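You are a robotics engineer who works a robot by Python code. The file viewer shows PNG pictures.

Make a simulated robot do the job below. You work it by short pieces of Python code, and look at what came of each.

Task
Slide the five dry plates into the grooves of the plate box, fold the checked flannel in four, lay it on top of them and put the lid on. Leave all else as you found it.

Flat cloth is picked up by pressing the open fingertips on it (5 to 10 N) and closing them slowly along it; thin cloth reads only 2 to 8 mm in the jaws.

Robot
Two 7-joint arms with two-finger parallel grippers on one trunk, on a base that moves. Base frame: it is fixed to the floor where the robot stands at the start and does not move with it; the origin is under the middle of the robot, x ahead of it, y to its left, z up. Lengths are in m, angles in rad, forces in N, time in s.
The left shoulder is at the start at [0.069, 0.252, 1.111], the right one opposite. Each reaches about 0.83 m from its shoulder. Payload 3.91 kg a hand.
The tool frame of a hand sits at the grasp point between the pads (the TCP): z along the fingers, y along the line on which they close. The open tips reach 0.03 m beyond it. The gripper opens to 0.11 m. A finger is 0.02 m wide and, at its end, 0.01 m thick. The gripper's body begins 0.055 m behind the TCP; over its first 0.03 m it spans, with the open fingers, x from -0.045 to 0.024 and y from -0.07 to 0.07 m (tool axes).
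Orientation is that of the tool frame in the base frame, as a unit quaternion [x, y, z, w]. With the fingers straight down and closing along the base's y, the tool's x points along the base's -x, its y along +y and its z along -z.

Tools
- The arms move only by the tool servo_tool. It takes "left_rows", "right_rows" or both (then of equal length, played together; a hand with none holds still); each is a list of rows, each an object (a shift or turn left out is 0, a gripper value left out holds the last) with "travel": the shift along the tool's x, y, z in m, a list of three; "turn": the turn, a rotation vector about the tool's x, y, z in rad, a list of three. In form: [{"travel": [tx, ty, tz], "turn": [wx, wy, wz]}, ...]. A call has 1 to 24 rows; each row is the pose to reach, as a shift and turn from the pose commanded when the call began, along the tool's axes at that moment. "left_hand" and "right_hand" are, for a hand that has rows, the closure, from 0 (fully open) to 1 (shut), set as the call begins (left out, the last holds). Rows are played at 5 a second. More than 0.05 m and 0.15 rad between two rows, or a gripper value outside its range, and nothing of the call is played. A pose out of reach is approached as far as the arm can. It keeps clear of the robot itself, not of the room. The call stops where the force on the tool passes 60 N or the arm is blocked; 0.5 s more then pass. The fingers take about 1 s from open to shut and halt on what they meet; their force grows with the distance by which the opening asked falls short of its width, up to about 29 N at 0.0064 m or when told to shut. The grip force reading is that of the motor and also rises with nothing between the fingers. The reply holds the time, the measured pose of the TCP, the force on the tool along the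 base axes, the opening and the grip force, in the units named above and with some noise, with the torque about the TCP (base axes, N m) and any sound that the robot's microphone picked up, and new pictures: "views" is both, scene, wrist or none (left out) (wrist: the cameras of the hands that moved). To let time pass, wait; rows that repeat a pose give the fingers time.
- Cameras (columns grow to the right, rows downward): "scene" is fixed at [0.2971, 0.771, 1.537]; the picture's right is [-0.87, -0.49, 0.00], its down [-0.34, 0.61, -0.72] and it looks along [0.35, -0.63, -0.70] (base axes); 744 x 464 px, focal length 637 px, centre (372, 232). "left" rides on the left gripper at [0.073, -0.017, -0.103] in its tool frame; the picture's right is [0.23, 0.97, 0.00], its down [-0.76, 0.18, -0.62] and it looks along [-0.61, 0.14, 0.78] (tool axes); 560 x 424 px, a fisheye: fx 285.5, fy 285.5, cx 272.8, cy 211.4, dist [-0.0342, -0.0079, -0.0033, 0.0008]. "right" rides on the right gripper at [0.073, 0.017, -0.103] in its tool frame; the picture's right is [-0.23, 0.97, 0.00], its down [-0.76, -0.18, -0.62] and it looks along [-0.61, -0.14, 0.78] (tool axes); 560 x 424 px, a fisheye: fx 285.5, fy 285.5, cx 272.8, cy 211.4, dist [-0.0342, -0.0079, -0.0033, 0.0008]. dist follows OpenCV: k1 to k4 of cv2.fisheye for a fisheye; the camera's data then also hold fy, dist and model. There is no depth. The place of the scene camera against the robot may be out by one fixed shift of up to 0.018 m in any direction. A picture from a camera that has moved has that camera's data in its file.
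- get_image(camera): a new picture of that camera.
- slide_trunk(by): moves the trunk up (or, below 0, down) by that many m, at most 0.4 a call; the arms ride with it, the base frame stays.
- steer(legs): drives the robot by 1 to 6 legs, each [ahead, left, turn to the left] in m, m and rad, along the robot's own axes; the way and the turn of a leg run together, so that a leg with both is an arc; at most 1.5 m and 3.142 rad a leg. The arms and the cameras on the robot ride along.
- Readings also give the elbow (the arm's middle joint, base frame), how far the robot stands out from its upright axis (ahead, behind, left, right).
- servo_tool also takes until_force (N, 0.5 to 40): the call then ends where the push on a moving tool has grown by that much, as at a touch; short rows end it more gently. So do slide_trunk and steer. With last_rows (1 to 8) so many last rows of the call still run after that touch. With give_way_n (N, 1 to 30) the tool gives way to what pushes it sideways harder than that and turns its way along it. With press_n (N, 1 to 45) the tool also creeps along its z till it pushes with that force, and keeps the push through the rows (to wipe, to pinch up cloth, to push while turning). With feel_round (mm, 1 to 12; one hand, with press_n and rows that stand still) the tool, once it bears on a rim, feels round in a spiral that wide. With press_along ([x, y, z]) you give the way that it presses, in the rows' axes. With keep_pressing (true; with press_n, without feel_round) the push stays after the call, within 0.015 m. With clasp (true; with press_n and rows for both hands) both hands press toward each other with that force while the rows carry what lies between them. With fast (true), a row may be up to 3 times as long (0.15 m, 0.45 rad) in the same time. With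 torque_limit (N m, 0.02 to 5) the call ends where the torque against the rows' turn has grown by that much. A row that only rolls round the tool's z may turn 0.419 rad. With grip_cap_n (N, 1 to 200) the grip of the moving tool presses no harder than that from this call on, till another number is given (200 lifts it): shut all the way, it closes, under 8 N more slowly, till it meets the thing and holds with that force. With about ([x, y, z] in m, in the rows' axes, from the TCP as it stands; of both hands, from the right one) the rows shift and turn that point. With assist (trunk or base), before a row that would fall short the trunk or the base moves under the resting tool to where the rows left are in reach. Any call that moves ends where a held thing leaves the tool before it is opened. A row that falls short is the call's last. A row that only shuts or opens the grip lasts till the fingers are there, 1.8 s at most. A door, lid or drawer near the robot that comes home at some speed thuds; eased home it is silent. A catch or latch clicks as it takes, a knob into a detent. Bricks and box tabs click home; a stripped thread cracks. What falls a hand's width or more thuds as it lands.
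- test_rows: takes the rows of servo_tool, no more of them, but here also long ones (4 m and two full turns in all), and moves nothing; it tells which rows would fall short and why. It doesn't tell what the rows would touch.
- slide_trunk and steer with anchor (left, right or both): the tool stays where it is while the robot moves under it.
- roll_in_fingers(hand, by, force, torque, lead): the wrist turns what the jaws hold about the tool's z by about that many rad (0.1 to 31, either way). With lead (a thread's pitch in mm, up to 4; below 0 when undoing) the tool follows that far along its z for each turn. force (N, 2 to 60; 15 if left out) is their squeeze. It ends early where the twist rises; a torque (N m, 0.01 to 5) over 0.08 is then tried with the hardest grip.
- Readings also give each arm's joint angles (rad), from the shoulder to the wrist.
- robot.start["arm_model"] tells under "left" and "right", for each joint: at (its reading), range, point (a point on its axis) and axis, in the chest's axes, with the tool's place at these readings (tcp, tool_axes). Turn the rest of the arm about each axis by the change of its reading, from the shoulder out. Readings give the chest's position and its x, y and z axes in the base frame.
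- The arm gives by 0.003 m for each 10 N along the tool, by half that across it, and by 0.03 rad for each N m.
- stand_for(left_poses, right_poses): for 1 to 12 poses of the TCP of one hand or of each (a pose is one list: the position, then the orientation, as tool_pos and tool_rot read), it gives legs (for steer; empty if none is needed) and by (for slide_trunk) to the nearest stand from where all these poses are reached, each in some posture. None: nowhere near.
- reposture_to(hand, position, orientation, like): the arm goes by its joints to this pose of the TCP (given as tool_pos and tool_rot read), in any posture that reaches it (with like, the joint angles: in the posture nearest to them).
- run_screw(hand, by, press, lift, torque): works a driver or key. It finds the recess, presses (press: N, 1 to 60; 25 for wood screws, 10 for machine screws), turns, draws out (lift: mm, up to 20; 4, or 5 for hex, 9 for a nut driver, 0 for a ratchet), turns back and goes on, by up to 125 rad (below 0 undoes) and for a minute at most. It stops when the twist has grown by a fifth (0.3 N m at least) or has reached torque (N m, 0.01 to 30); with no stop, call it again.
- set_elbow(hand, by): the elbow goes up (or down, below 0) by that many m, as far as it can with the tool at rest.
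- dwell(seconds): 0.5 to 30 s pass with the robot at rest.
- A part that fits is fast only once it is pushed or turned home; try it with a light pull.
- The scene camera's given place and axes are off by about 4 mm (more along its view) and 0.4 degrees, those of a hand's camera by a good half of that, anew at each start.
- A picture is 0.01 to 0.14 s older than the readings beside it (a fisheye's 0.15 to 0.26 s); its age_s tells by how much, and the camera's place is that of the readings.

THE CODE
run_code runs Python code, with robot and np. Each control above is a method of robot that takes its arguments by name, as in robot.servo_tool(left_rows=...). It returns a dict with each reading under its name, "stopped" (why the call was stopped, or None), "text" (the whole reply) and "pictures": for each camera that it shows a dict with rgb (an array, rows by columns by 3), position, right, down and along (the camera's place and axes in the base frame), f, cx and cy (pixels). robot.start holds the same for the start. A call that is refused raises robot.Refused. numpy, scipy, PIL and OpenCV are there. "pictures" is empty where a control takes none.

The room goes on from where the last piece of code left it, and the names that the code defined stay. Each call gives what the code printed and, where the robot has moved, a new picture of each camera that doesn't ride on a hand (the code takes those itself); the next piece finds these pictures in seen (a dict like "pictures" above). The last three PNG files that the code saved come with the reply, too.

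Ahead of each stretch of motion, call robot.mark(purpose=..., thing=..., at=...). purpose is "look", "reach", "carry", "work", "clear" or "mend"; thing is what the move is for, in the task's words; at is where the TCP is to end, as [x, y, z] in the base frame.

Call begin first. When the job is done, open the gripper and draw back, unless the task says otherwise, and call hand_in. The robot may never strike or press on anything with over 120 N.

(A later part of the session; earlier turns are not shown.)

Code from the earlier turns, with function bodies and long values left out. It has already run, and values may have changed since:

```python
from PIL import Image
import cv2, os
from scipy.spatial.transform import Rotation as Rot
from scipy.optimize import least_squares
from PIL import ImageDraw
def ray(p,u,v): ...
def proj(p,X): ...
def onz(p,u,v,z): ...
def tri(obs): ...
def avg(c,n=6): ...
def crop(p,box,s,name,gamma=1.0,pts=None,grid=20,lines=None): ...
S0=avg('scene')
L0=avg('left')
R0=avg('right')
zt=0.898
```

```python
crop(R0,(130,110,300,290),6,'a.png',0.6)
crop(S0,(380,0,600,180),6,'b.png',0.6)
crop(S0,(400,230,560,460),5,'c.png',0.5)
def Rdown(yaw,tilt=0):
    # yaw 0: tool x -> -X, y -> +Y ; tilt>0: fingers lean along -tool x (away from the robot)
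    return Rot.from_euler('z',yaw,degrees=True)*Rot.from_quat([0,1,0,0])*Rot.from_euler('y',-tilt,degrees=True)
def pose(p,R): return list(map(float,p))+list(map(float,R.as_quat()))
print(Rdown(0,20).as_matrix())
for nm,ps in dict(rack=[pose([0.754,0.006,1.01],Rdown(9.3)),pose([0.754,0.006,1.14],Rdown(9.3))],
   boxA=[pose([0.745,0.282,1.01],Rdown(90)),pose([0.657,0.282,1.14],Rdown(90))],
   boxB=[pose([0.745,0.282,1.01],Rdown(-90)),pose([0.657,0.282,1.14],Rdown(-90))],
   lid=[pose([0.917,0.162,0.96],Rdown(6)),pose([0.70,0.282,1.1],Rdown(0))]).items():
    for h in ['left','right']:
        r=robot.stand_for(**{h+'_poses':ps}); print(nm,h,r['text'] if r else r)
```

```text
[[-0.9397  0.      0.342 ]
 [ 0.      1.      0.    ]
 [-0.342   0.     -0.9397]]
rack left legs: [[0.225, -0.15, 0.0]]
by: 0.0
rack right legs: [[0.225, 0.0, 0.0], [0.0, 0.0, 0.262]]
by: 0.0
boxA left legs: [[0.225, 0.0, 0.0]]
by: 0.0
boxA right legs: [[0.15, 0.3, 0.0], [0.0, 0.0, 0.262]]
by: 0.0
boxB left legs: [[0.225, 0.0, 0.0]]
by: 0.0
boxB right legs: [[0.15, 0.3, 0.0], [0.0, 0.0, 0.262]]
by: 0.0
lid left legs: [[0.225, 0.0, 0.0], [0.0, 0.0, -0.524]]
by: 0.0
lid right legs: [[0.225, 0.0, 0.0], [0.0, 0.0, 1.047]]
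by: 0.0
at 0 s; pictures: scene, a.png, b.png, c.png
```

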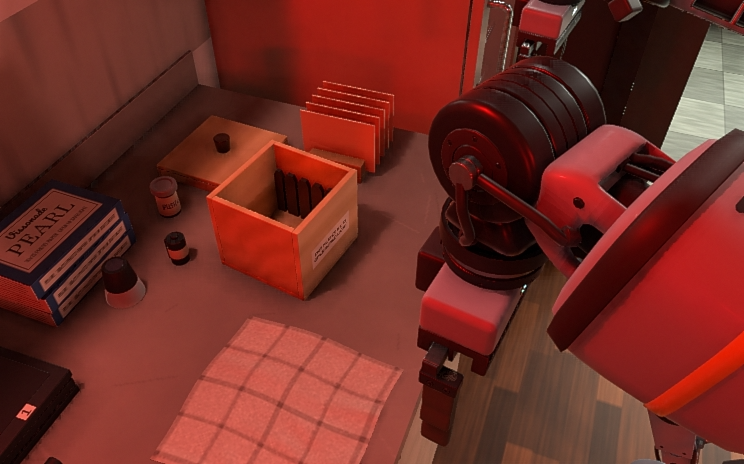

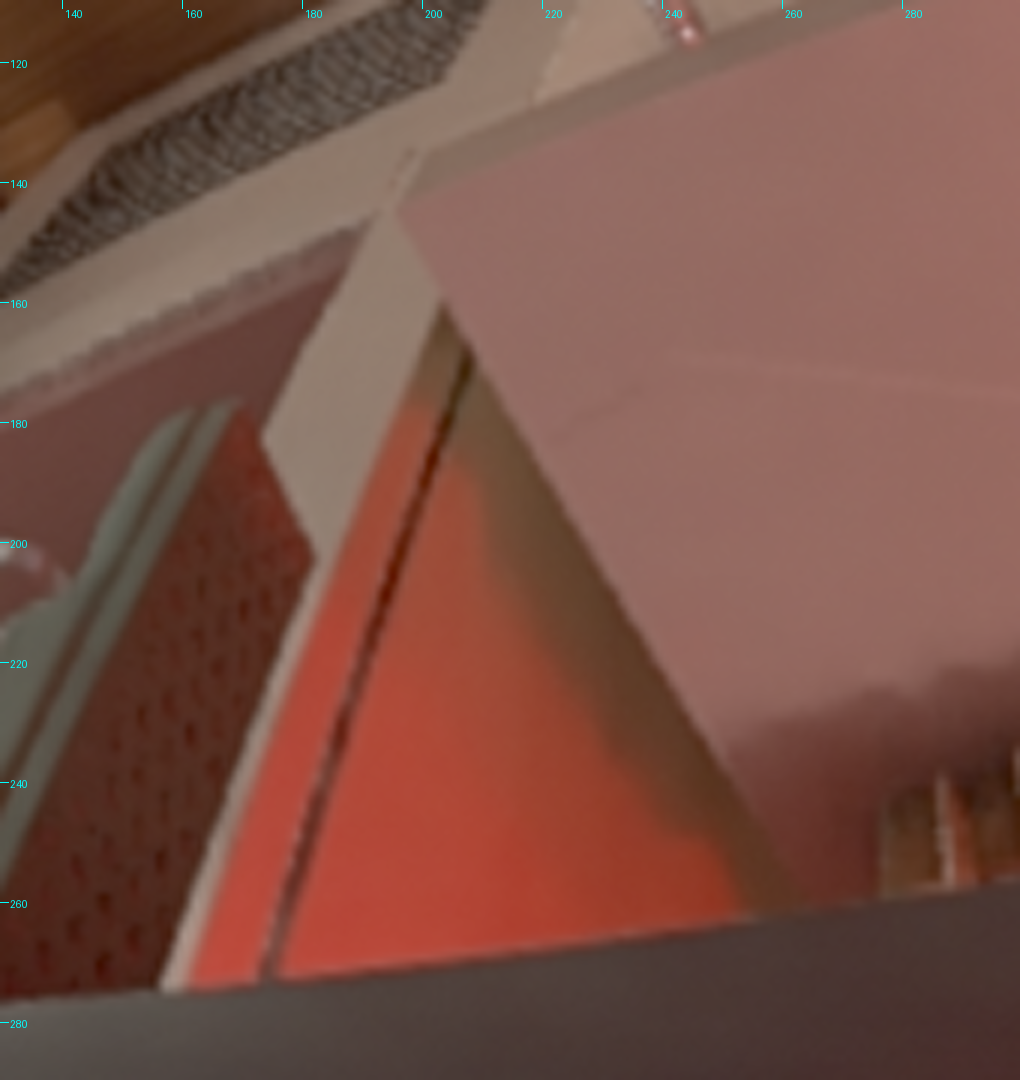

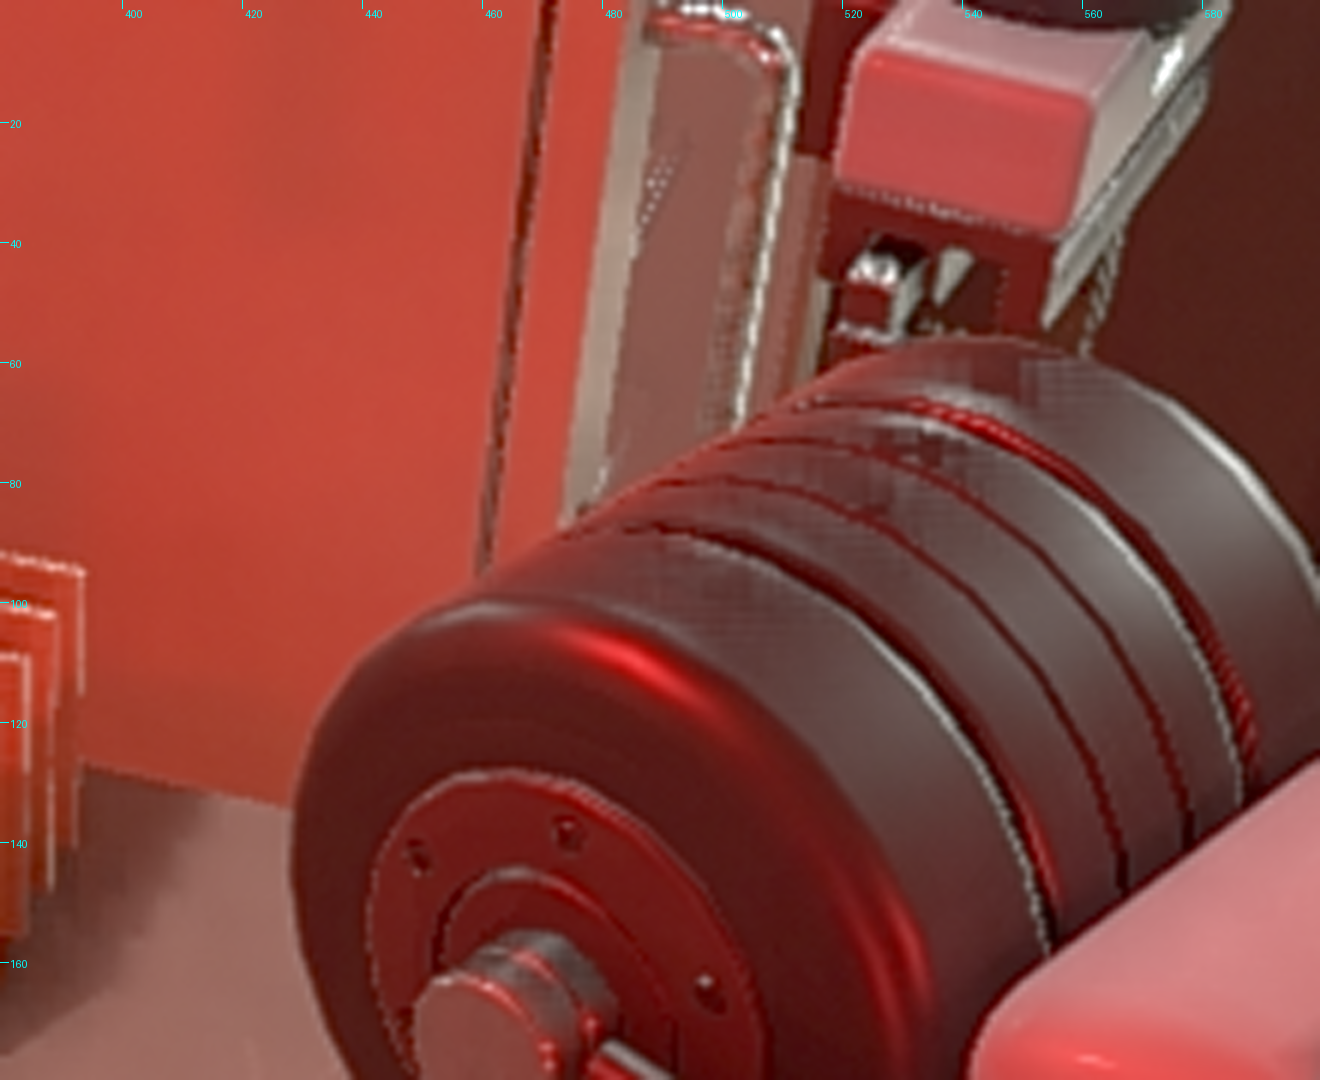

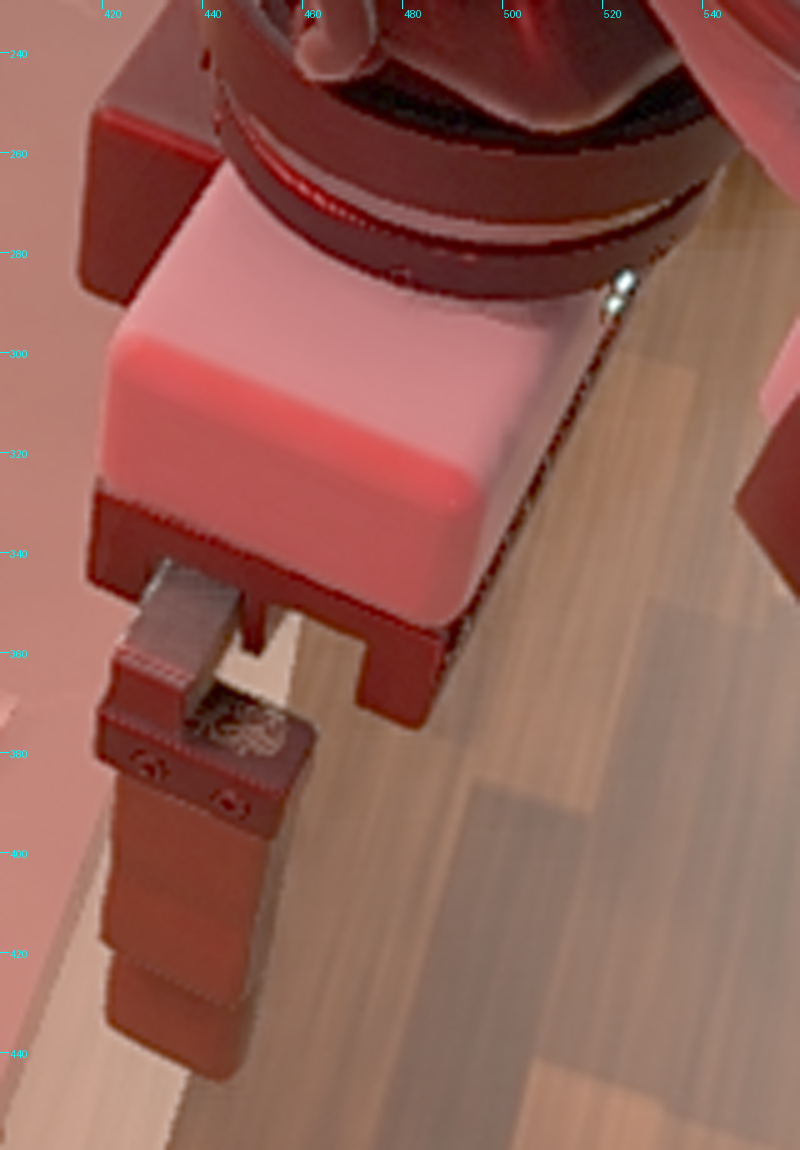

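```python
def vline(obs):
    A=[];b=[]
    for p,u,v in obs:
        d=ray(p,u,v);n=np.array([-d[1],d[0]]);n/=np.linalg.norm(n);A.append(n);b.append(n@p['position'][:2])
    return np.linalg.lstsq(np.array(A),np.array(b),rcond=None)[0]
seam=vline([(S0,471.3,0),(S0,460.2,93),(R0,207.5,169),(R0,174,272)])
corner=vline([(S0,483.7,0),(S0,473,85),(R0,203.5,161),(R0,160.5,274)])
print(seam,corner)
a=np.radians(9.3);ex=np.array([np.cos(a),np.sin(a),0]);ey=np.array([-np.sin(a),np.cos(a),0])
for nm,X in [('seam',np.r_[seam,0]),('corner',np.r_[corner,0]),('ce',onz(R0,195.5,144,zt)),('ce',onz(R0,263,258,zt)),('ceS',onz(S0,394,127,zt)),('ceS',onz(S0,205,87,zt)),('p4',np.array([0.7542,0.0058,0])),('p0',np.array([0.7402,0.0927,0])),('edge',onz(L0,200,119,zt)),('edge',onz(L0,330,125,zt)),('handle',np.r_[vline([(S0,511,20),(S0,503,68)]),0])]:
    print(nm,X,X@ex,X@ey)
# left gripper geometry from scene picture
T=np.array(robot.start['left_tool_pos'])
def ony(p,u,v,y):
    d=ray(p,u,v); return p['position']+d*(y-p['position'][1])/d[1]
def onx(p,u,v,x):
    d=ray(p,u,v); return p['position']+d*(x-p['position'][0])/d[0]
for y in [0.05,0.055,0.06]:
    print(y,[ony(S0,*uv,T[1]+y)-T for uv in [(417,345),(484,375),(419,326),(488,356),(422,298),(495,327)]])
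print('finger',[onx(S0,*uv,T[0]-0.01)-T for uv in [(445,445),(448,430),(453,397),(456,388),(462,376)]])
print('finger',[onx(S0,*uv,T[0]+0.01)-T for uv in [(421,434),(420,417),(423,383),(419,380)]])
Tr=np.array(robot.start['right_tool_pos'])
print('R finger',[onx(R0,*uv,Tr[0]-0.01)-Tr for uv in [(370.5,135),(385,134),(404,157),(415,157.5),(461,218),(440,226)]])
print('R body',[onx(R0,*uv,Tr[0]-0.024)-Tr for uv in [(453,226),(78,322),(95,283),(473,288),(512,380),(56,390)]])
```

```text
[ 0.6383 -0.151 ] [ 0.6185 -0.1541]
seam [ 0.6383 -0.151   0.    ] 0.6054926481660268 -0.25216336636602793
corner [ 0.6185 -0.1541  0.    ] 0.5854442175403008 -0.2519916088660391
ce [ 0.5143 -0.0881  0.898 ] 0.493336118956652 -0.17008920943803713
ce [ 0.7388 -0.0562  0.898 ] 0.7199567342585249 -0.17488934327000957
ceS [ 0.7163 -0.0515  0.898 ] 0.6985744928123138 -0.1665829284757093
ceS [1.0879 0.0078 0.898 ] 1.0748446807209289 -0.16808192018057536
p4 [0.7542 0.0058 0.    ] 0.7452238834764136 -0.11615783872099548
p0 [0.7402 0.0927 0.    ] 0.7454512755006003 -0.02813762346979687
edge [0.4389 0.4118 0.898 ] 0.499649887323176 0.33550571969675724
edge [0.4087 0.5843 0.898 ] 0.49777788265653344 0.5105898523511847
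handle [0.2971 0.771  0.    ] 0.41779137941518063 0.712853262099629
0.05 [array([0.0268, 0.05  , 0.0471]), array([-0.0194,  0.05  ,  0.0473]), array([0.0265, 0.05  , 0.0671]), array([-0.0193,  0.05  ,  0.0673]), array([0.0261, 0.05  , 0.0943]), array([-0.0197,  0.05  ,  0.0957])]
0.055 [array([0.0247, 0.055 , 0.0545]), array([-0.0204,  0.055 ,  0.0547]), array([0.0244, 0.055 , 0.0741]), array([-0.0204,  0.055 ,  0.0743]), array([0.024 , 0.055 , 0.1007]), array([-0.0207,  0.055 ,  0.102 ])]
0.06 [array([0.0226, 0.06  , 0.062 ]), array([-0.0215,  0.06  ,  0.0621]), array([0.0223, 0.06  , 0.0811]), array([-0.0214,  0.06  ,  0.0813]), array([0.0219, 0.06  , 0.1071]), array([-0.0218,  0.06  ,  0.1084])]
finger [array([-0.01  ,  0.0772, -0.0049]), array([-0.01  ,  0.076 ,  0.0127]), array([-0.01  ,  0.0769,  0.0529]), array([-0.01  ,  0.0738,  0.0583]), array([-0.01  ,  0.0653,  0.0596])]
finger [array([ 0.01  ,  0.0702, -0.02  ]), array([0.01  , 0.0753, 0.0105]), array([0.01  , 0.076 , 0.0513]), array([0.01  , 0.0829, 0.0638])]
R finger [array([-0.01  ,  0.0516, -0.0209]), array([-0.01  ,  0.0589, -0.0197]), array([-0.01  ,  0.0592,  0.0043]), array([-0.01  ,  0.0637,  0.0061]), array([-0.01  ,  0.0641,  0.0456]), array([-0.01  ,  0.0552,  0.0468])]
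R body [array([-0.024 ,  0.0498,  0.0608]), array([-0.024 , -0.049 ,  0.0758]), array([-0.024 , -0.0485,  0.0614]), array([-0.024 ,  0.0465,  0.0784]), array([-0.024 ,  0.0477,  0.1005]), array([-0.024 , -0.0495,  0.0983])]
at 0 s; pictures: none, as the robot has not moved
```

```python
AM=robot.start['arm_model']
def fk(h,q):
    m=AM[h]; R=np.eye(3); t=np.zeros(3); pts=[]
    for i in range(7):
        p=np.array(m['point'][i]); ax=np.array(m['axis'][i]); ax=ax/np.linalg.norm(ax)
        pts.append(R@p+t)
        Ri=Rot.from_rotvec(ax*(q[i]-m['at'][i])).as_matrix()
        t=R@(p-Ri@p)+t; R=R@Ri
    return R@np.array(m['tcp'])+t, R@np.array(m['tool_axes']).T, np.array(pts)
Cp=np.array(robot.start['chest position']); CA=np.array(robot.start['chest axes']).T
for h in AM:
    p,R,pts=fk(h,AM[h]['at']); print(h,Cp+CA@p,(CA@R).round(3).tolist(),Cp+CA@pts[3])
def chest(stand):
    Rz=Rot.from_euler('z',stand[2]).as_matrix(); return Rz@Cp+np.r_[stand[:2],0],Rz@CA
def ik(h,P,R,stand,q0):
    cp,ca=chest(stand); rg=np.array(AM[h]['range']); q0=np.clip(q0,rg[:,0]+.03,rg[:,1]-.03)
    def f(q):
        p,Rm,_=fk(h,q); return np.r_[cp+ca@p-P,0.2*(Rot.from_matrix(ca@Rm)*R.inv()).as_rotvec(),0.002*(q-q0)]
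    s=least_squares(f,q0,bounds=(rg[:,0]+.02,rg[:,1]-.02))
    return s.x,np.linalg.norm(s.fun[:6]),cp+ca@fk(h,s.x)[2][3]
for stand in [(0.14,0.30,0.162),(0.145,0.28,0.26)]:
    q=np.array(AM['right']['at']); print(stand)
    for nm,P_,R_ in [('over',[0.66,0.25,1.14],Rdown(10)),('r0',[0.74,0.093,1.01],Rdown(9.3)),('r4',[0.754,0.006,1.01],Rdown(9.3)),('r4up',[0.754,0.006,1.14],Rdown(9.3)),('bup',[0.745,0.282,1.14],Rdown(90)),('b',[0.745,0.282,1.01],Rdown(90)),('b2',[0.657,0.282,1.01],Rdown(90)),('cl',[0.66,0.42,0.93],Rdown(90)),('cl',[0.49,0.40,0.93],Rdown(90)),('lid',[0.90,0.162,0.96],Rdown(6,30)),('lid2',[0.69,0.282,1.1],Rdown(0,30))]:
        q,e,el=ik('right',np.array(P_),R_,stand,q); print(nm,q.round(2),round(e,4),el.round(2))
print([onz(R0,u,0,0.0) for u in (100,200,270,350,450)],[onz(R0,u,0,0.3) for u in (100,200,270,350,450)])
print(onz(S0,650,458,0.3),onz(S0,650,458,0.2))
print('handles',tri([(L0,344,93),(R0,510,20)]))
```

```text
left [0.3649 0.4935 1.153 ] [[-1.0, -0.002, 0.001], [-0.002, 1.0, 0.0], [-0.001, 0.0, -1.0]] [0.0733 0.5513 1.2592]
right [0.4635 0.0255 1.1193] [[-1.0, 0.0, 0.001], [0.0, 1.0, 0.0], [-0.001, 0.0, -1.0]] [ 0.3966 -0.2453  1.1771]
(0.14, 0.3, 0.162)
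over [ 2.34  0.47 -1.27  1.54 -1.33  1.99 -2.  ] 0.0 [ 0.56 -0.01  1.2 ]
r0 [ 2.13  0.83 -1.38  1.55 -1.54  1.8  -2.41] 0.0 [ 0.53 -0.12  1.13]
r4 [ 2.13  0.96 -1.38  1.47 -1.56  1.81 -2.63] 0.0 [ 0.5  -0.16  1.13]
r4up [ 2.45  0.85 -1.49  1.26 -1.44  1.99 -2.7 ] 0.0 [ 0.51 -0.13  1.2 ]
bup [ 2.23  0.36 -1.14  1.49 -1.56  1.99 -2.98] 0.1081 [0.58 0.02 1.17]
b [ 2.34  0.44 -1.71  1.67 -1.57  1.49 -2.98] 0.0954 [ 0.57 -0.    1.19]
b2 [ 2.1   0.46 -1.34  1.82 -1.57  1.81 -2.98] 0.0529 [ 0.58 -0.01  1.13]
cl [ 2.2   0.11 -1.71  1.52 -1.57  1.43 -2.98] 0.0473 [0.58 0.11 1.15]
cl [ 2.21  0.12 -1.66  1.93 -1.47  1.45 -2.76] 0.0 [0.58 0.11 1.15]
lid [ 2.18  0.57 -1.72  1.19 -1.81  1.12 -2.38] 0.0 [ 0.57 -0.04  1.14]
lid2 [ 2.52  0.49 -1.64  1.83 -1.68  1.56 -1.65] 0.0 [ 0.54 -0.02  1.24]
(0.145, 0.28, 0.26)
over [ 2.34  0.56 -1.27  1.63 -1.3   1.99 -1.89] 0.0 [ 0.59 -0.02  1.2 ]
r0 [ 2.13  0.96 -1.38  1.67 -1.51  1.8  -2.32] 0.0 [ 0.55 -0.14  1.13]
r4 [ 2.13  1.11 -1.38  1.61 -1.54  1.81 -2.54] 0.0 [ 0.52 -0.18  1.13]
r4up [ 2.53  1.   -1.56  1.41 -1.38  1.99 -2.6 ] 0.0 [ 0.52 -0.15  1.2 ]
bup [ 2.24  0.45 -1.17  1.53 -1.51  1.99 -2.98] 0.0919 [0.6  0.02 1.17]
b [ 2.28  0.53 -1.6   1.7  -1.57  1.6  -2.98] 0.0819 [ 0.6  -0.01  1.17]
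b2 [ 2.03  0.52 -1.25  1.86 -1.57  1.89 -2.98] 0.0374 [ 0.61 -0.01  1.11]
cl [ 2.16  0.19 -1.66  1.54 -1.57  1.48 -2.98] 0.0349 [0.61 0.11 1.14]
cl [ 2.17  0.17 -1.63  1.96 -1.5   1.49 -2.67] 0.0 [0.6  0.11 1.14]
lid [ 2.16  0.72 -1.66  1.35 -1.89  1.18 -2.28] 0.0 [ 0.59 -0.07  1.13]
lid2 [ 2.48  0.57 -1.58  1.9  -1.7   1.66 -1.58] 0.0 [ 0.58 -0.02  1.23]
[array([-0.0367, -0.6655,  0.    ]), array([ 0.2013, -0.2177,  0.    ]), array([0.2884, 0.0551, 0.    ]), array([0.3378, 0.379 , 0.    ]), array([0.3182, 0.8953, 0.    ])] [array([ 0.0683, -0.492 ,  0.3   ]), array([ 0.2479, -0.154 ,  0.3   ]), array([0.3137, 0.0519, 0.3   ]), array([0.351 , 0.2963, 0.3   ]), array([0.3362, 0.686 , 0.3   ])]
[ 0.1037 -0.0428  0.3   ] [ 0.0881 -0.1086  0.2   ]
handles (array([0.3898, 0.6582, 0.6547]), [0.015009835840860294, 0.015009835840860368])
at 0 s; pictures: none, as the robot has not moved
```

```python
def onplane(p,u,v,n,c):
    d=ray(p,u,v); return p['position']+d*(c-n@p['position'])/(n@d)
m=onplane(S0,488,3,ex,0.585); print('handle mount',m, onplane(S0,511,15,ey,m@ey))
for stand in [(0.135,0.40,0.162),(0.14,0.37,0.162)]:
    q=np.array(AM['right']['at']); print(stand)
    for nm,P_,R_ in [('over',[0.66,0.25,1.14],Rdown(10)),('r0',[0.74,0.093,1.01],Rdown(9.3)),('r4',[0.754,0.006,1.01],Rdown(9.3)),('r4up',[0.754,0.006,1.14],Rdown(9.3)),('bup',[0.745,0.282,1.14],Rdown(-90)),('b',[0.745,0.282,1.01],Rdown(-90)),('b2',[0.657,0.282,1.01],Rdown(-90)),('b2',[0.657,0.282,1.14],Rdown(-90)),('cl',[0.66,0.42,0.93],Rdown(-90)),('cl',[0.49,0.40,0.93],Rdown(-90)),('lid',[0.90,0.162,0.96],Rdown(6,30)),('lid2',[0.69,0.282,1.1],Rdown(0,30))]:
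        q,e,el=ik('right',np.array(P_),R_,stand,q); print(nm,q.round(2),round(e,4),el.round(2))
crop(L0,(330,150,560,400),4,'a.png',0.6)
```

```text
handle mount [ 0.6247 -0.1949  1.0843] [ 0.5855 -0.2013  1.0703]
(0.135, 0.4, 0.162)
over [ 2.38  0.73 -1.33  1.65 -1.29  1.99 -2.14] 0.0 [0.53 0.01 1.2 ]
r0 [ 2.18  1.01 -1.46  1.5  -1.53  1.78 -2.64] 0.0 [ 0.48 -0.07  1.14]
r4 [ 2.19  1.09 -1.47  1.33 -1.57  1.78 -2.9 ] 0.0 [ 0.47 -0.09  1.14]
r4up [ 2.52  0.95 -1.59  1.1  -1.49  1.99 -2.97] 0.0 [ 0.48 -0.06  1.2 ]
bup [ 2.55  0.51 -1.71  1.22 -1.21  1.81 -0.69] 0.0001 [0.54 0.07 1.25]
b [ 2.38  0.6  -1.78  1.43 -1.32  1.57 -0.6 ] 0.0 [0.55 0.05 1.19]
b2 [ 2.43  0.74 -1.77  1.83 -1.31  1.55 -0.35] 0.0 [0.52 0.   1.2 ]
b2 [ 2.61  0.67 -1.66  1.63 -1.13  1.78 -0.42] 0.0 [0.51 0.02 1.25]
cl [ 2.27  0.35 -1.8   1.6  -1.39  1.41 -0.2 ] 0.0 [0.57 0.13 1.17]
cl [ 2.33  0.41 -1.78  2.21 -1.45  1.35  0.35] 0.0 [0.57 0.11 1.18]
lid [ 2.29  0.73 -1.91  1.2  -1.64  0.99 -2.55] 0.0001 [0.54 0.01 1.16]
lid2 [ 2.69  0.76 -1.84  1.98 -1.61  1.43 -1.78] 0.0 [ 0.49 -0.01  1.26]
(0.14, 0.37, 0.162)
over [ 2.36  0.66 -1.3   1.64 -1.29  1.99 -2.08] 0.0 [ 0.54 -0.    1.2 ]
r0 [ 2.16  0.97 -1.43  1.54 -1.53  1.79 -2.56] 0.0 [ 0.5  -0.09  1.13]
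r4 [ 2.17  1.07 -1.43  1.4  -1.56  1.79 -2.8 ] 0.0 [ 0.48 -0.11  1.13]
r4up [ 2.5   0.94 -1.57  1.18 -1.46  1.99 -2.87] 0.0 [ 0.49 -0.08  1.2 ]
bup [ 2.54  0.45 -1.69  1.2  -1.21  1.8  -0.64] 0.0001 [0.54 0.06 1.25]
b [ 2.37  0.54 -1.76  1.41 -1.32  1.57 -0.55] 0.0 [0.56 0.04 1.19]
b2 [ 2.42  0.66 -1.75  1.81 -1.3   1.54 -0.29] 0.0 [ 0.54 -0.    1.2 ]
b2 [ 2.6   0.6  -1.64  1.61 -1.12  1.77 -0.36] 0.0 [0.53 0.01 1.26]
cl [ 2.26  0.27 -1.79  1.54 -1.39  1.41 -0.17] 0.0 [0.58 0.13 1.16]
cl [ 2.33  0.31 -1.77  2.14 -1.43  1.34  0.38] 0.0 [0.57 0.11 1.19]
lid [ 2.3   0.69 -1.94  1.23 -1.65  0.99 -2.47] 0.0001 [ 0.55 -0.01  1.16]
lid2 [ 2.71  0.67 -1.86  1.96 -1.59  1.41 -1.72] 0.0 [ 0.5  -0.01  1.27]
at 0 s; pictures: a.png
```

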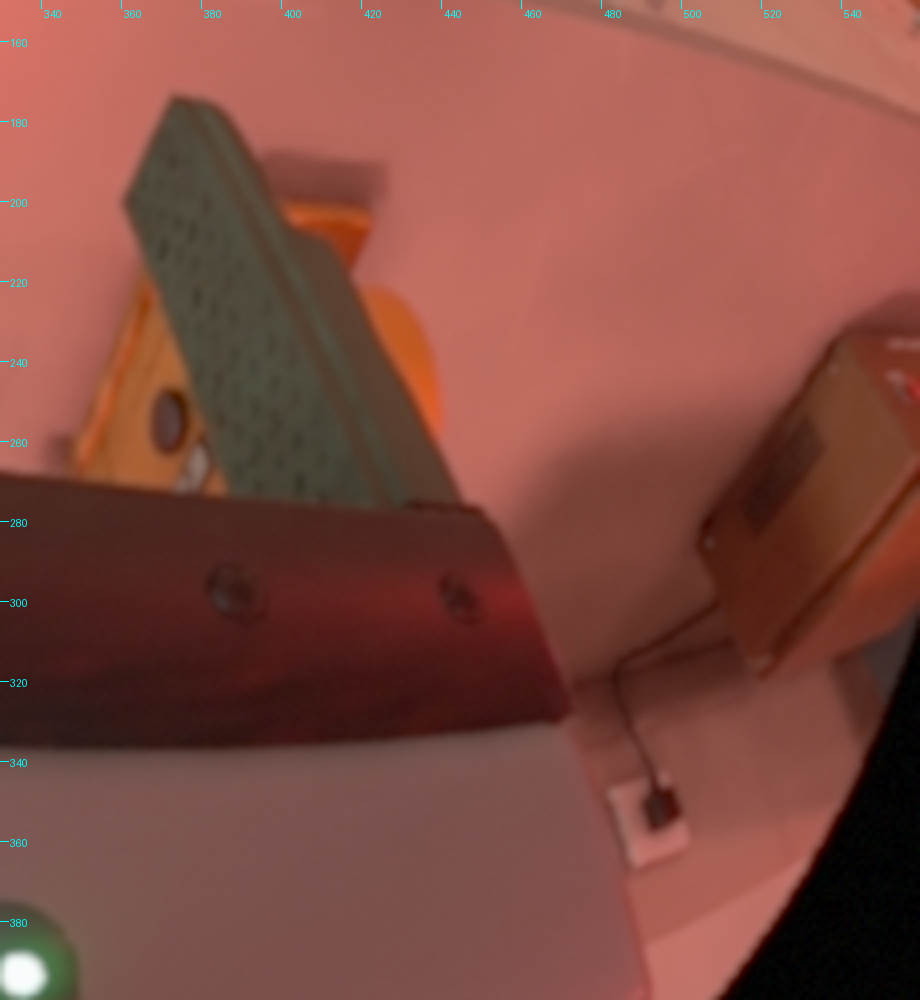

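```python
th=0.162; tgt=np.array([0.135,0.39])-np.array([0.0019,0.002])
V=np.array([[np.sin(th),-(1-np.cos(th))],[1-np.cos(th),np.sin(th)]])/th
al=np.linalg.solve(V,tgt); print(al)
robot.mark(purpose='reach',thing='dry plates',at=[0.587,0.49,1.12])
r=robot.steer(legs=[[float(al[0]),float(al[1]),th]]); print(r['text']); last=r
R1=avg('right');L1=avg('left');S1=avg('scene')
crop(R1,(0,0,560,424),2,'a.png',0.8,grid=50);crop(L1,(0,0,560,424),2,'b.png',0.8,grid=50)
```

```text
[0.1642 0.3764]
clock: 4.1
left_tool_pos: [0.4174, 0.9287, 1.1523]
left_tool_rot: [-0.079, 0.997, 0.0, -0.001]
left_force: [-0.9, 0.1, 0.1]
left_ft_torque: [0.01, 0.03, 0.02]
left_opening: 0.1099
left_grip_force: 0.1
left_joint angles: [0.677, 2.005, 0.178, 1.794, 2.082, -1.798, 0.286]
left_elbow: [0.1173, 0.938, 1.2581]
right_tool_pos: [0.5871, 0.4818, 1.1181]
right_tool_rot: [-0.078, 0.997, 0.0, 0.0]
right_force: [-0.2, -0.1, -0.2]
right_ft_torque: [-0.02, 0.03, 0.01]
right_opening: 0.1098
right_grip_force: 0.0
right_joint angles: [2.239, 0.061, -1.161, 1.438, -1.454, 2.004, -1.705]
right_elbow: [0.5629, 0.2037, 1.1764]
trunk travel left (down, up): [-0.375, 0.139]
robot x, y, heading: [0.1341, 0.3848, 0.157]
stands out: [0.512, 0.299, 0.625, 0.32]
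chest position: [0.1834, 0.3926, 1.1211]
chest axes: [[0.8641, 0.1359, -0.4845], [-0.1555, 0.9878, -0.0002], [0.4786, 0.0755, 0.8748]]
at 4 s; pictures: scene, a.png, b.png
```

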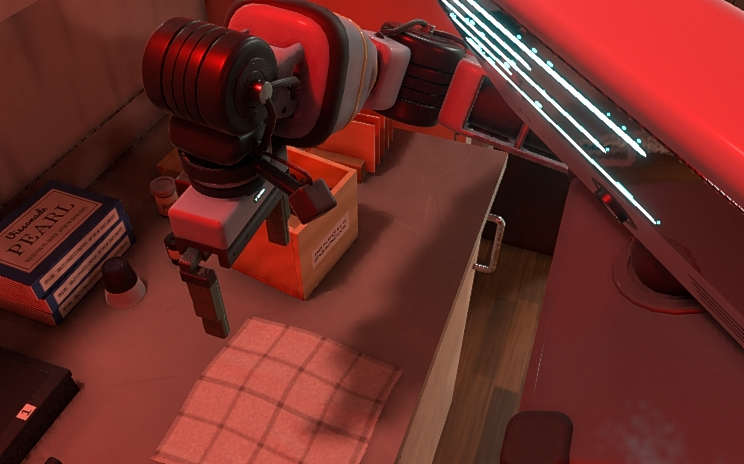

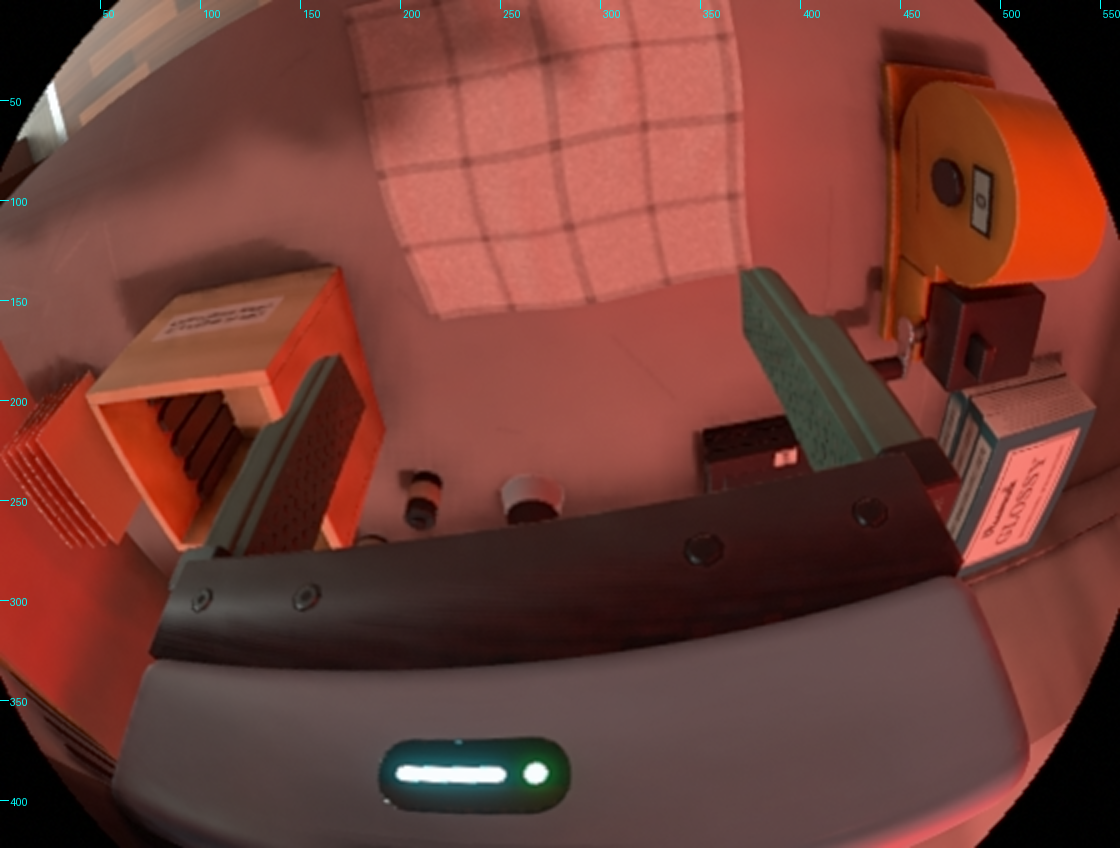

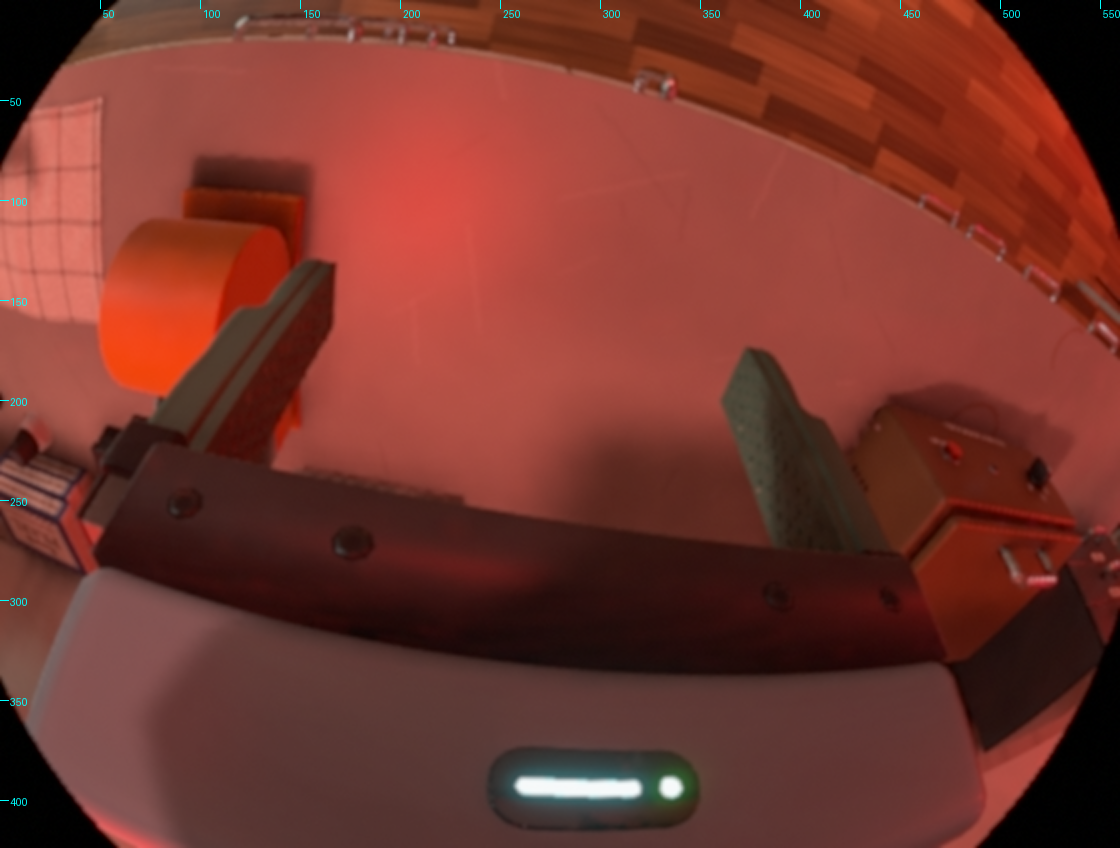

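```python
from scipy.spatial.transform import Slerp
def meas(n=8):
    rs=[robot.get_image(camera='scene') for _ in range(n)]
    out={}
    for h in ['left','right']:
        ps=np.array([r[h+'_tool_pos'] for r in rs]); out[h]=(ps.mean(0),Rot.from_quat([r[h+'_tool_rot'] for r in rs]).mean())
        out[h+'_sd']=ps.std(0); out[h+'_f']=np.mean([r[h+'_force'] for r in rs],0); out[h+'_o']=np.mean([r[h+'_opening'] for r in rs])
    return out
r=robot.get_image(camera='scene'); print(r.keys()); print(r['text'])
```

```text
dict_keys(['stopped', 'text', 'taken', 'pictures'])
taken
at 4 s; pictures: none, as the robot has not moved
```

```python
ps=[robot.get_image(camera='right')['pictures']['right'] for _ in range(6)]
for p in ps: print(p['position'],p['along'],p['right'])
def campose(p): return p['position'],np.stack([p['right'],p['down'],p['along']],1)
def toolpose(r,h): return np.array(r[h+'_tool_pos']),Rot.from_quat(r[h+'_tool_rot'])
for r_,p_ in [(robot.start,R0),(last,R1)]:
    t,R=toolpose(r_,'right'); c,M=campose(p_); print(R.inv().apply(c-t),(R.inv().as_matrix()@M).T)
for r_,p_ in [(robot.start,L0),(last,L1)]:
    t,R=toolpose(r_,'left'); c,M=campose(p_); print(R.inv().apply(c-t),(R.inv().as_matrix()@M).T)
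cmd={h:toolpose(last,h) for h in ['left','right']}
def rows_to(h,poses):
    p0,R0_=cmd[h]
    return [dict(travel=[float(x) for x in R0_.inv().apply(p-p0)],turn=[float(x) for x in (R0_.inv()*R).as_rotvec()]) for p,R in poses]
def path(h,wps,step=0.04,astep=0.13,blend=0.02,n=None,ease=True,start=None):
    # wps: list of (pos,Rot); polyline with rounded corners, eased ends
    W=[start or cmd[h]]+[(np.array(p,float),R) for p,R in wps]
    Pn=[];Rn=[]
    for (p0,Ra),(p1,Rb) in zip(W[:-1],W[1:]):
        w=(Ra.inv()*Rb).as_rotvec(); L=max(np.linalg.norm(p1-p0)/step,np.linalg.norm(w)/astep); k=max(2,int(np.ceil(L*40)))
        for s in np.arange(k)/k: Pn.append(p0+(p1-p0)*s); Rn.append((Ra*Rot.from_rotvec(w*s)).as_quat())
    Pn.append(W[-1][0]);Rn.append(W[-1][1].as_quat()); Pn=np.array(Pn);Rn=np.array(Rn)
    for i in range(1,len(Rn)):
        if Rn[i]@Rn[i-1]<0: Rn[i]*=-1
    m=min(int(blend/step*40),len(Pn)//2-1)
    if m>0 and len(W)>2:
        def sm(A):
            B=np.vstack([2*A[0]-A[m:0:-1],A,2*A[-1]-A[-2:-m-2:-1]]); k=np.ones(2*m+1)/(2*m+1)
            return np.stack([np.convolve(B[:,j],k,'valid') for j in range(A.shape[1])],1)
        Pn=sm(Pn);Rn=sm(Rn)
    N=len(Pn)-1
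    if n is None: n=int(np.ceil(N/40))+(1 if ease else 0)
    v=np.ones(n)
    if ease and n>=3: v[0]=0.55;v[-1]=0.45
    s=np.cumsum(v)/v.sum()*N
    out=[]
    for x in s:
        i=min(int(x),N-1);f=x-i
        out.append((Pn[i]*(1-f)+Pn[i+1]*f,Rot.from_quat(Rn[i]*(1-f)+Rn[i+1]*f)))
    return out
def yawof(R):
    y=R.apply([0,1,0]); return np.degrees(np.arctan2(-y[0],y[1]))
def brief(r,hs):
    for h in hs:
        p,R=toolpose(r,h); print(h,'t',r['clock'],'pos',p,'yaw %.2f'%yawof(R),'z',R.apply([0,0,1]).round(3),'F',r[h+'_force'],'T',r[h+'_ft_torque'],'open',r[h+'_opening'],'grip',r[h+'_grip_force'],'\n   q',r[h+'_joint angles'],'elbow',r[h+'_elbow'],'stopped:',r['stopped'])
    ex_=[l for l in r['text'].split('\n') if not l.startswith(('left_','right_','clock','trunk travel','robot x','stands out','chest'))]
    if ex_: print('   ',ex_)
def play(show=True,**kw):
    global last
    args={};hs=[]
    for h in ['left','right']:
        if h in kw: hs.append(h); args[h+'_rows']=rows_to(h,kw[h])
    args.update({k:v for k,v in kw.items() if k not in('left','right')})
    r=robot.servo_tool(**args); last=r
    for h in hs:
        cmd[h]=kw[h][-1]
        if r['stopped'] or 'press_n' in kw or 'give_way_n' in kw: cmd[h]=toolpose(r,h)
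    if show: brief(r,hs)
    return r
pp=path('right',[([0.69,0.30,1.135],Rdown(-90))]); print(len(pp))
print(robot.test_rows(right_rows=rows_to('right',pp))['text'])
pp2=[(np.array(p),R) for p,R in [([0.69,0.30,1.135],Rdown(-90)),([0.74,0.093,1.08],Rdown(-170.6)),([0.74,0.093,1.01],Rdown(-170.6)),([0.754,0.006,1.01],Rdown(-170.6)),([0.754,0.006,1.135],Rdown(-170.6)),([0.745,0.282,1.135],Rdown(-90)),([0.745,0.282,1.01],Rdown(-90))]]
print(robot.test_rows(right_rows=rows_to('right',pp2))['text'])
```

```text
[0.5119 0.4876 1.2227] [ 0.6222 -0.0467 -0.7814] [ 0.0741  0.9972 -0.0005]
[0.5119 0.4876 1.2227] [ 0.6222 -0.0467 -0.7814] [ 0.0741  0.9972 -0.0005]
[0.5119 0.4876 1.2227] [ 0.6222 -0.0467 -0.7814] [ 0.0741  0.9972 -0.0005]
[0.5119 0.4876 1.2227] [ 0.6222 -0.0467 -0.7814] [ 0.0741  0.9972 -0.0005]
[0.5119 0.4876 1.2227] [ 0.6222 -0.0467 -0.7814] [ 0.0741  0.9972 -0.0005]
[0.5119 0.4876 1.2227] [ 0.6222 -0.0467 -0.7814] [ 0.0741  0.9972 -0.0005]
[ 0.0705  0.017  -0.1034] [[-0.2278  0.9737  0.0005]
 [-0.7635 -0.1783 -0.6207]
 [-0.6042 -0.1417  0.7841]]
[ 0.0734  0.0174 -0.1046] [[-0.2283  0.9735  0.0005]
 [-0.7609 -0.1781 -0.624 ]
 [-0.6074 -0.1429  0.7814]]
[ 0.0712 -0.0165 -0.1038] [[ 0.2287  0.9735 -0.0012]
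 [-0.762   0.1782 -0.6225]
 [-0.6057  0.1433  0.7827]]
[ 0.0733 -0.0173 -0.1021] [[ 0.2282  0.9737 -0.0011]
 [-0.7605  0.1776 -0.6245]
 [-0.6078  0.1433  0.781 ]]
15
every row is in reach
every row is in reach
at 4 s; pictures: scene
```

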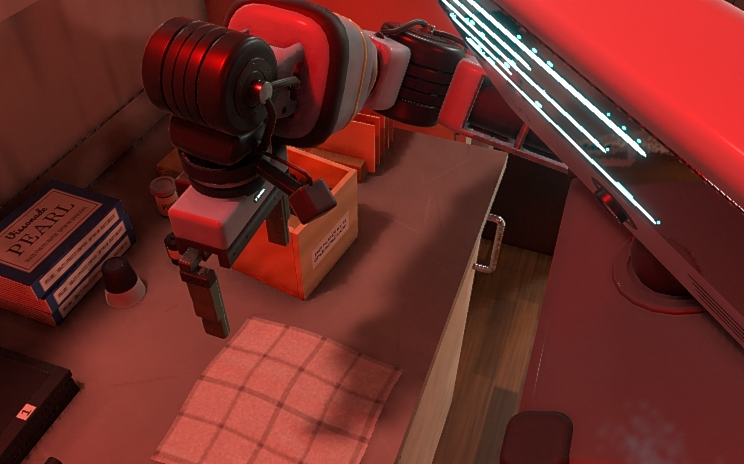

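```python
def mount(h):
    s=1 if h=='right' else -1
    al=np.array([-0.6068,-0.1420*s,0.7821]); al/=np.linalg.norm(al); rt=np.array([al[1],-al[0],0]); rt/=np.linalg.norm(rt); dn=np.cross(al,rt)
    return np.array([0.073,0.017*s,-0.103]),np.stack([rt,dn,al],1)
print(mount('right')[1].T,mount('left')[1].T)
def cam2tool(p,h):
    t,M=mount(h); c,C=campose(p); R=Rot.from_matrix(C@M.T); return c-R.apply(t),R
def here(h): return cam2tool(robot.get_image(camera=h)['pictures'][h],h)
for h in cmd:
    cmd[h]=here(h); print(h,cmd[h][0],yawof(cmd[h][1]),cmd[h][1].apply([0,0,1]))
robot.mark(purpose='reach',thing='dry plates',at=[0.70,0.282,1.125])
r=play(right=path('right',[([0.70,0.282,1.125],Rdown(-90))]))
R2=avg('right'); t,R=cam2tool(R2,'right'); print(t,yawof(R),R.apply([0,0,1]))
crop(R2,(150,40,400,260),5,'a.png',0.7)
```

```text
[[-0.2279  0.9737  0.    ]
 [-0.7615 -0.1782 -0.6232]
 [-0.6068 -0.142   0.7821]] [[ 0.2279  0.9737  0.    ]
 [-0.7615  0.1782 -0.6232]
 [-0.6068  0.142   0.7821]]
left [0.4172 0.9286 1.1515] 9.081850646401032 [-0.0008  0.0014 -1.    ]
right [0.5868 0.4821 1.1198] 8.919881101695271 [ 0.001  -0.0006 -1.    ]
right t 7.5 pos [0.6992 0.2809 1.125 ] yaw -90.08 z [ 0.001  0.001 -1.   ] F [-0.7, -0.8, -0.1] T [0.01, -0.02, -0.03] open 0.1098 grip 0.0 
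   q [2.517, 0.571, -1.628, 1.447, -1.223, 1.792, -0.508] elbow [0.5316, 0.0375, 1.234] stopped: None
    ["right joints allow a turn about the tool's z of: [3.665, -2.443]"]
[0.6991 0.2814 1.1248] -90.0243383869374 [ 0.0021  0.0014 -1.    ]
at 7 s; pictures: scene, a.png
```

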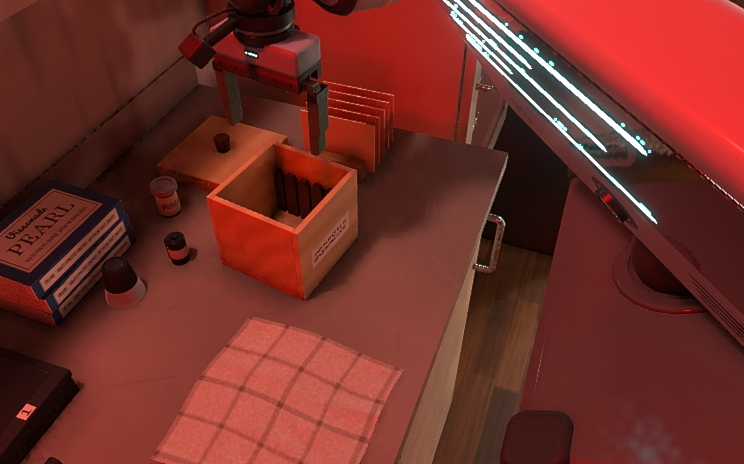

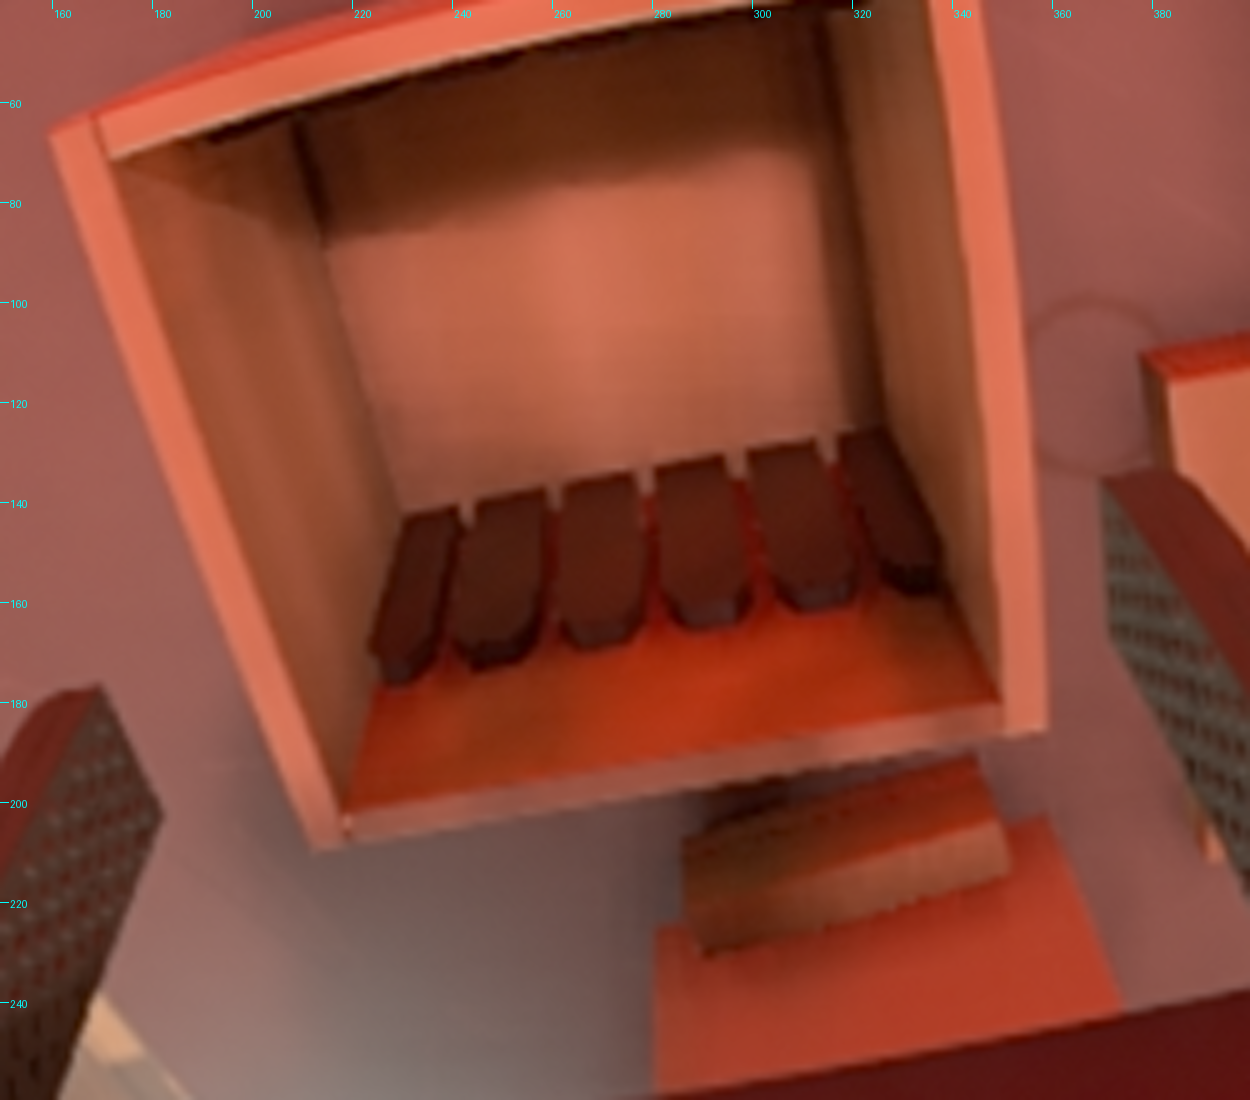

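```python
S2=avg('scene')
robot.mark(purpose='reach',thing='dry plates',at=[0.7402,0.0927,1.055])
r=play(right=path('right',[([0.732,0.125,1.10],Rdown(-158)),([0.7402,0.0927,1.055],Rdown(-170.7))],blend=0.03),right_hand=0.88)
R3=avg('right');S3=avg('scene'); t,R=cam2tool(R3,'right'); print(t,yawof(R),R.apply([0,0,1]))
crop(R3,(60,0,460,300),3,'a.png',0.7)
crop(S3,(280,0,420,190),6,'b.png',0.7)
```

```text
right t 10.2 pos [0.7394 0.0921 1.0511] yaw -170.48 z [ 0.004 -0.002 -1.   ] F [0.8, 0.0, -0.4] T [0.01, -0.02, 0.02] open 0.0131 grip 0.1 
   q [2.515, 0.934, -1.841, 1.452, -1.328, 1.686, 0.489] elbow [0.4834, -0.0679, 1.1964] stopped: None
    ["right joints allow a turn about the tool's z of: [2.443, -3.491]"]
[0.7411 0.0935 1.0527] -170.4592392988622 [ 0.0033 -0.0006 -1.    ]
at 10 s; pictures: scene, a.png, b.png
```

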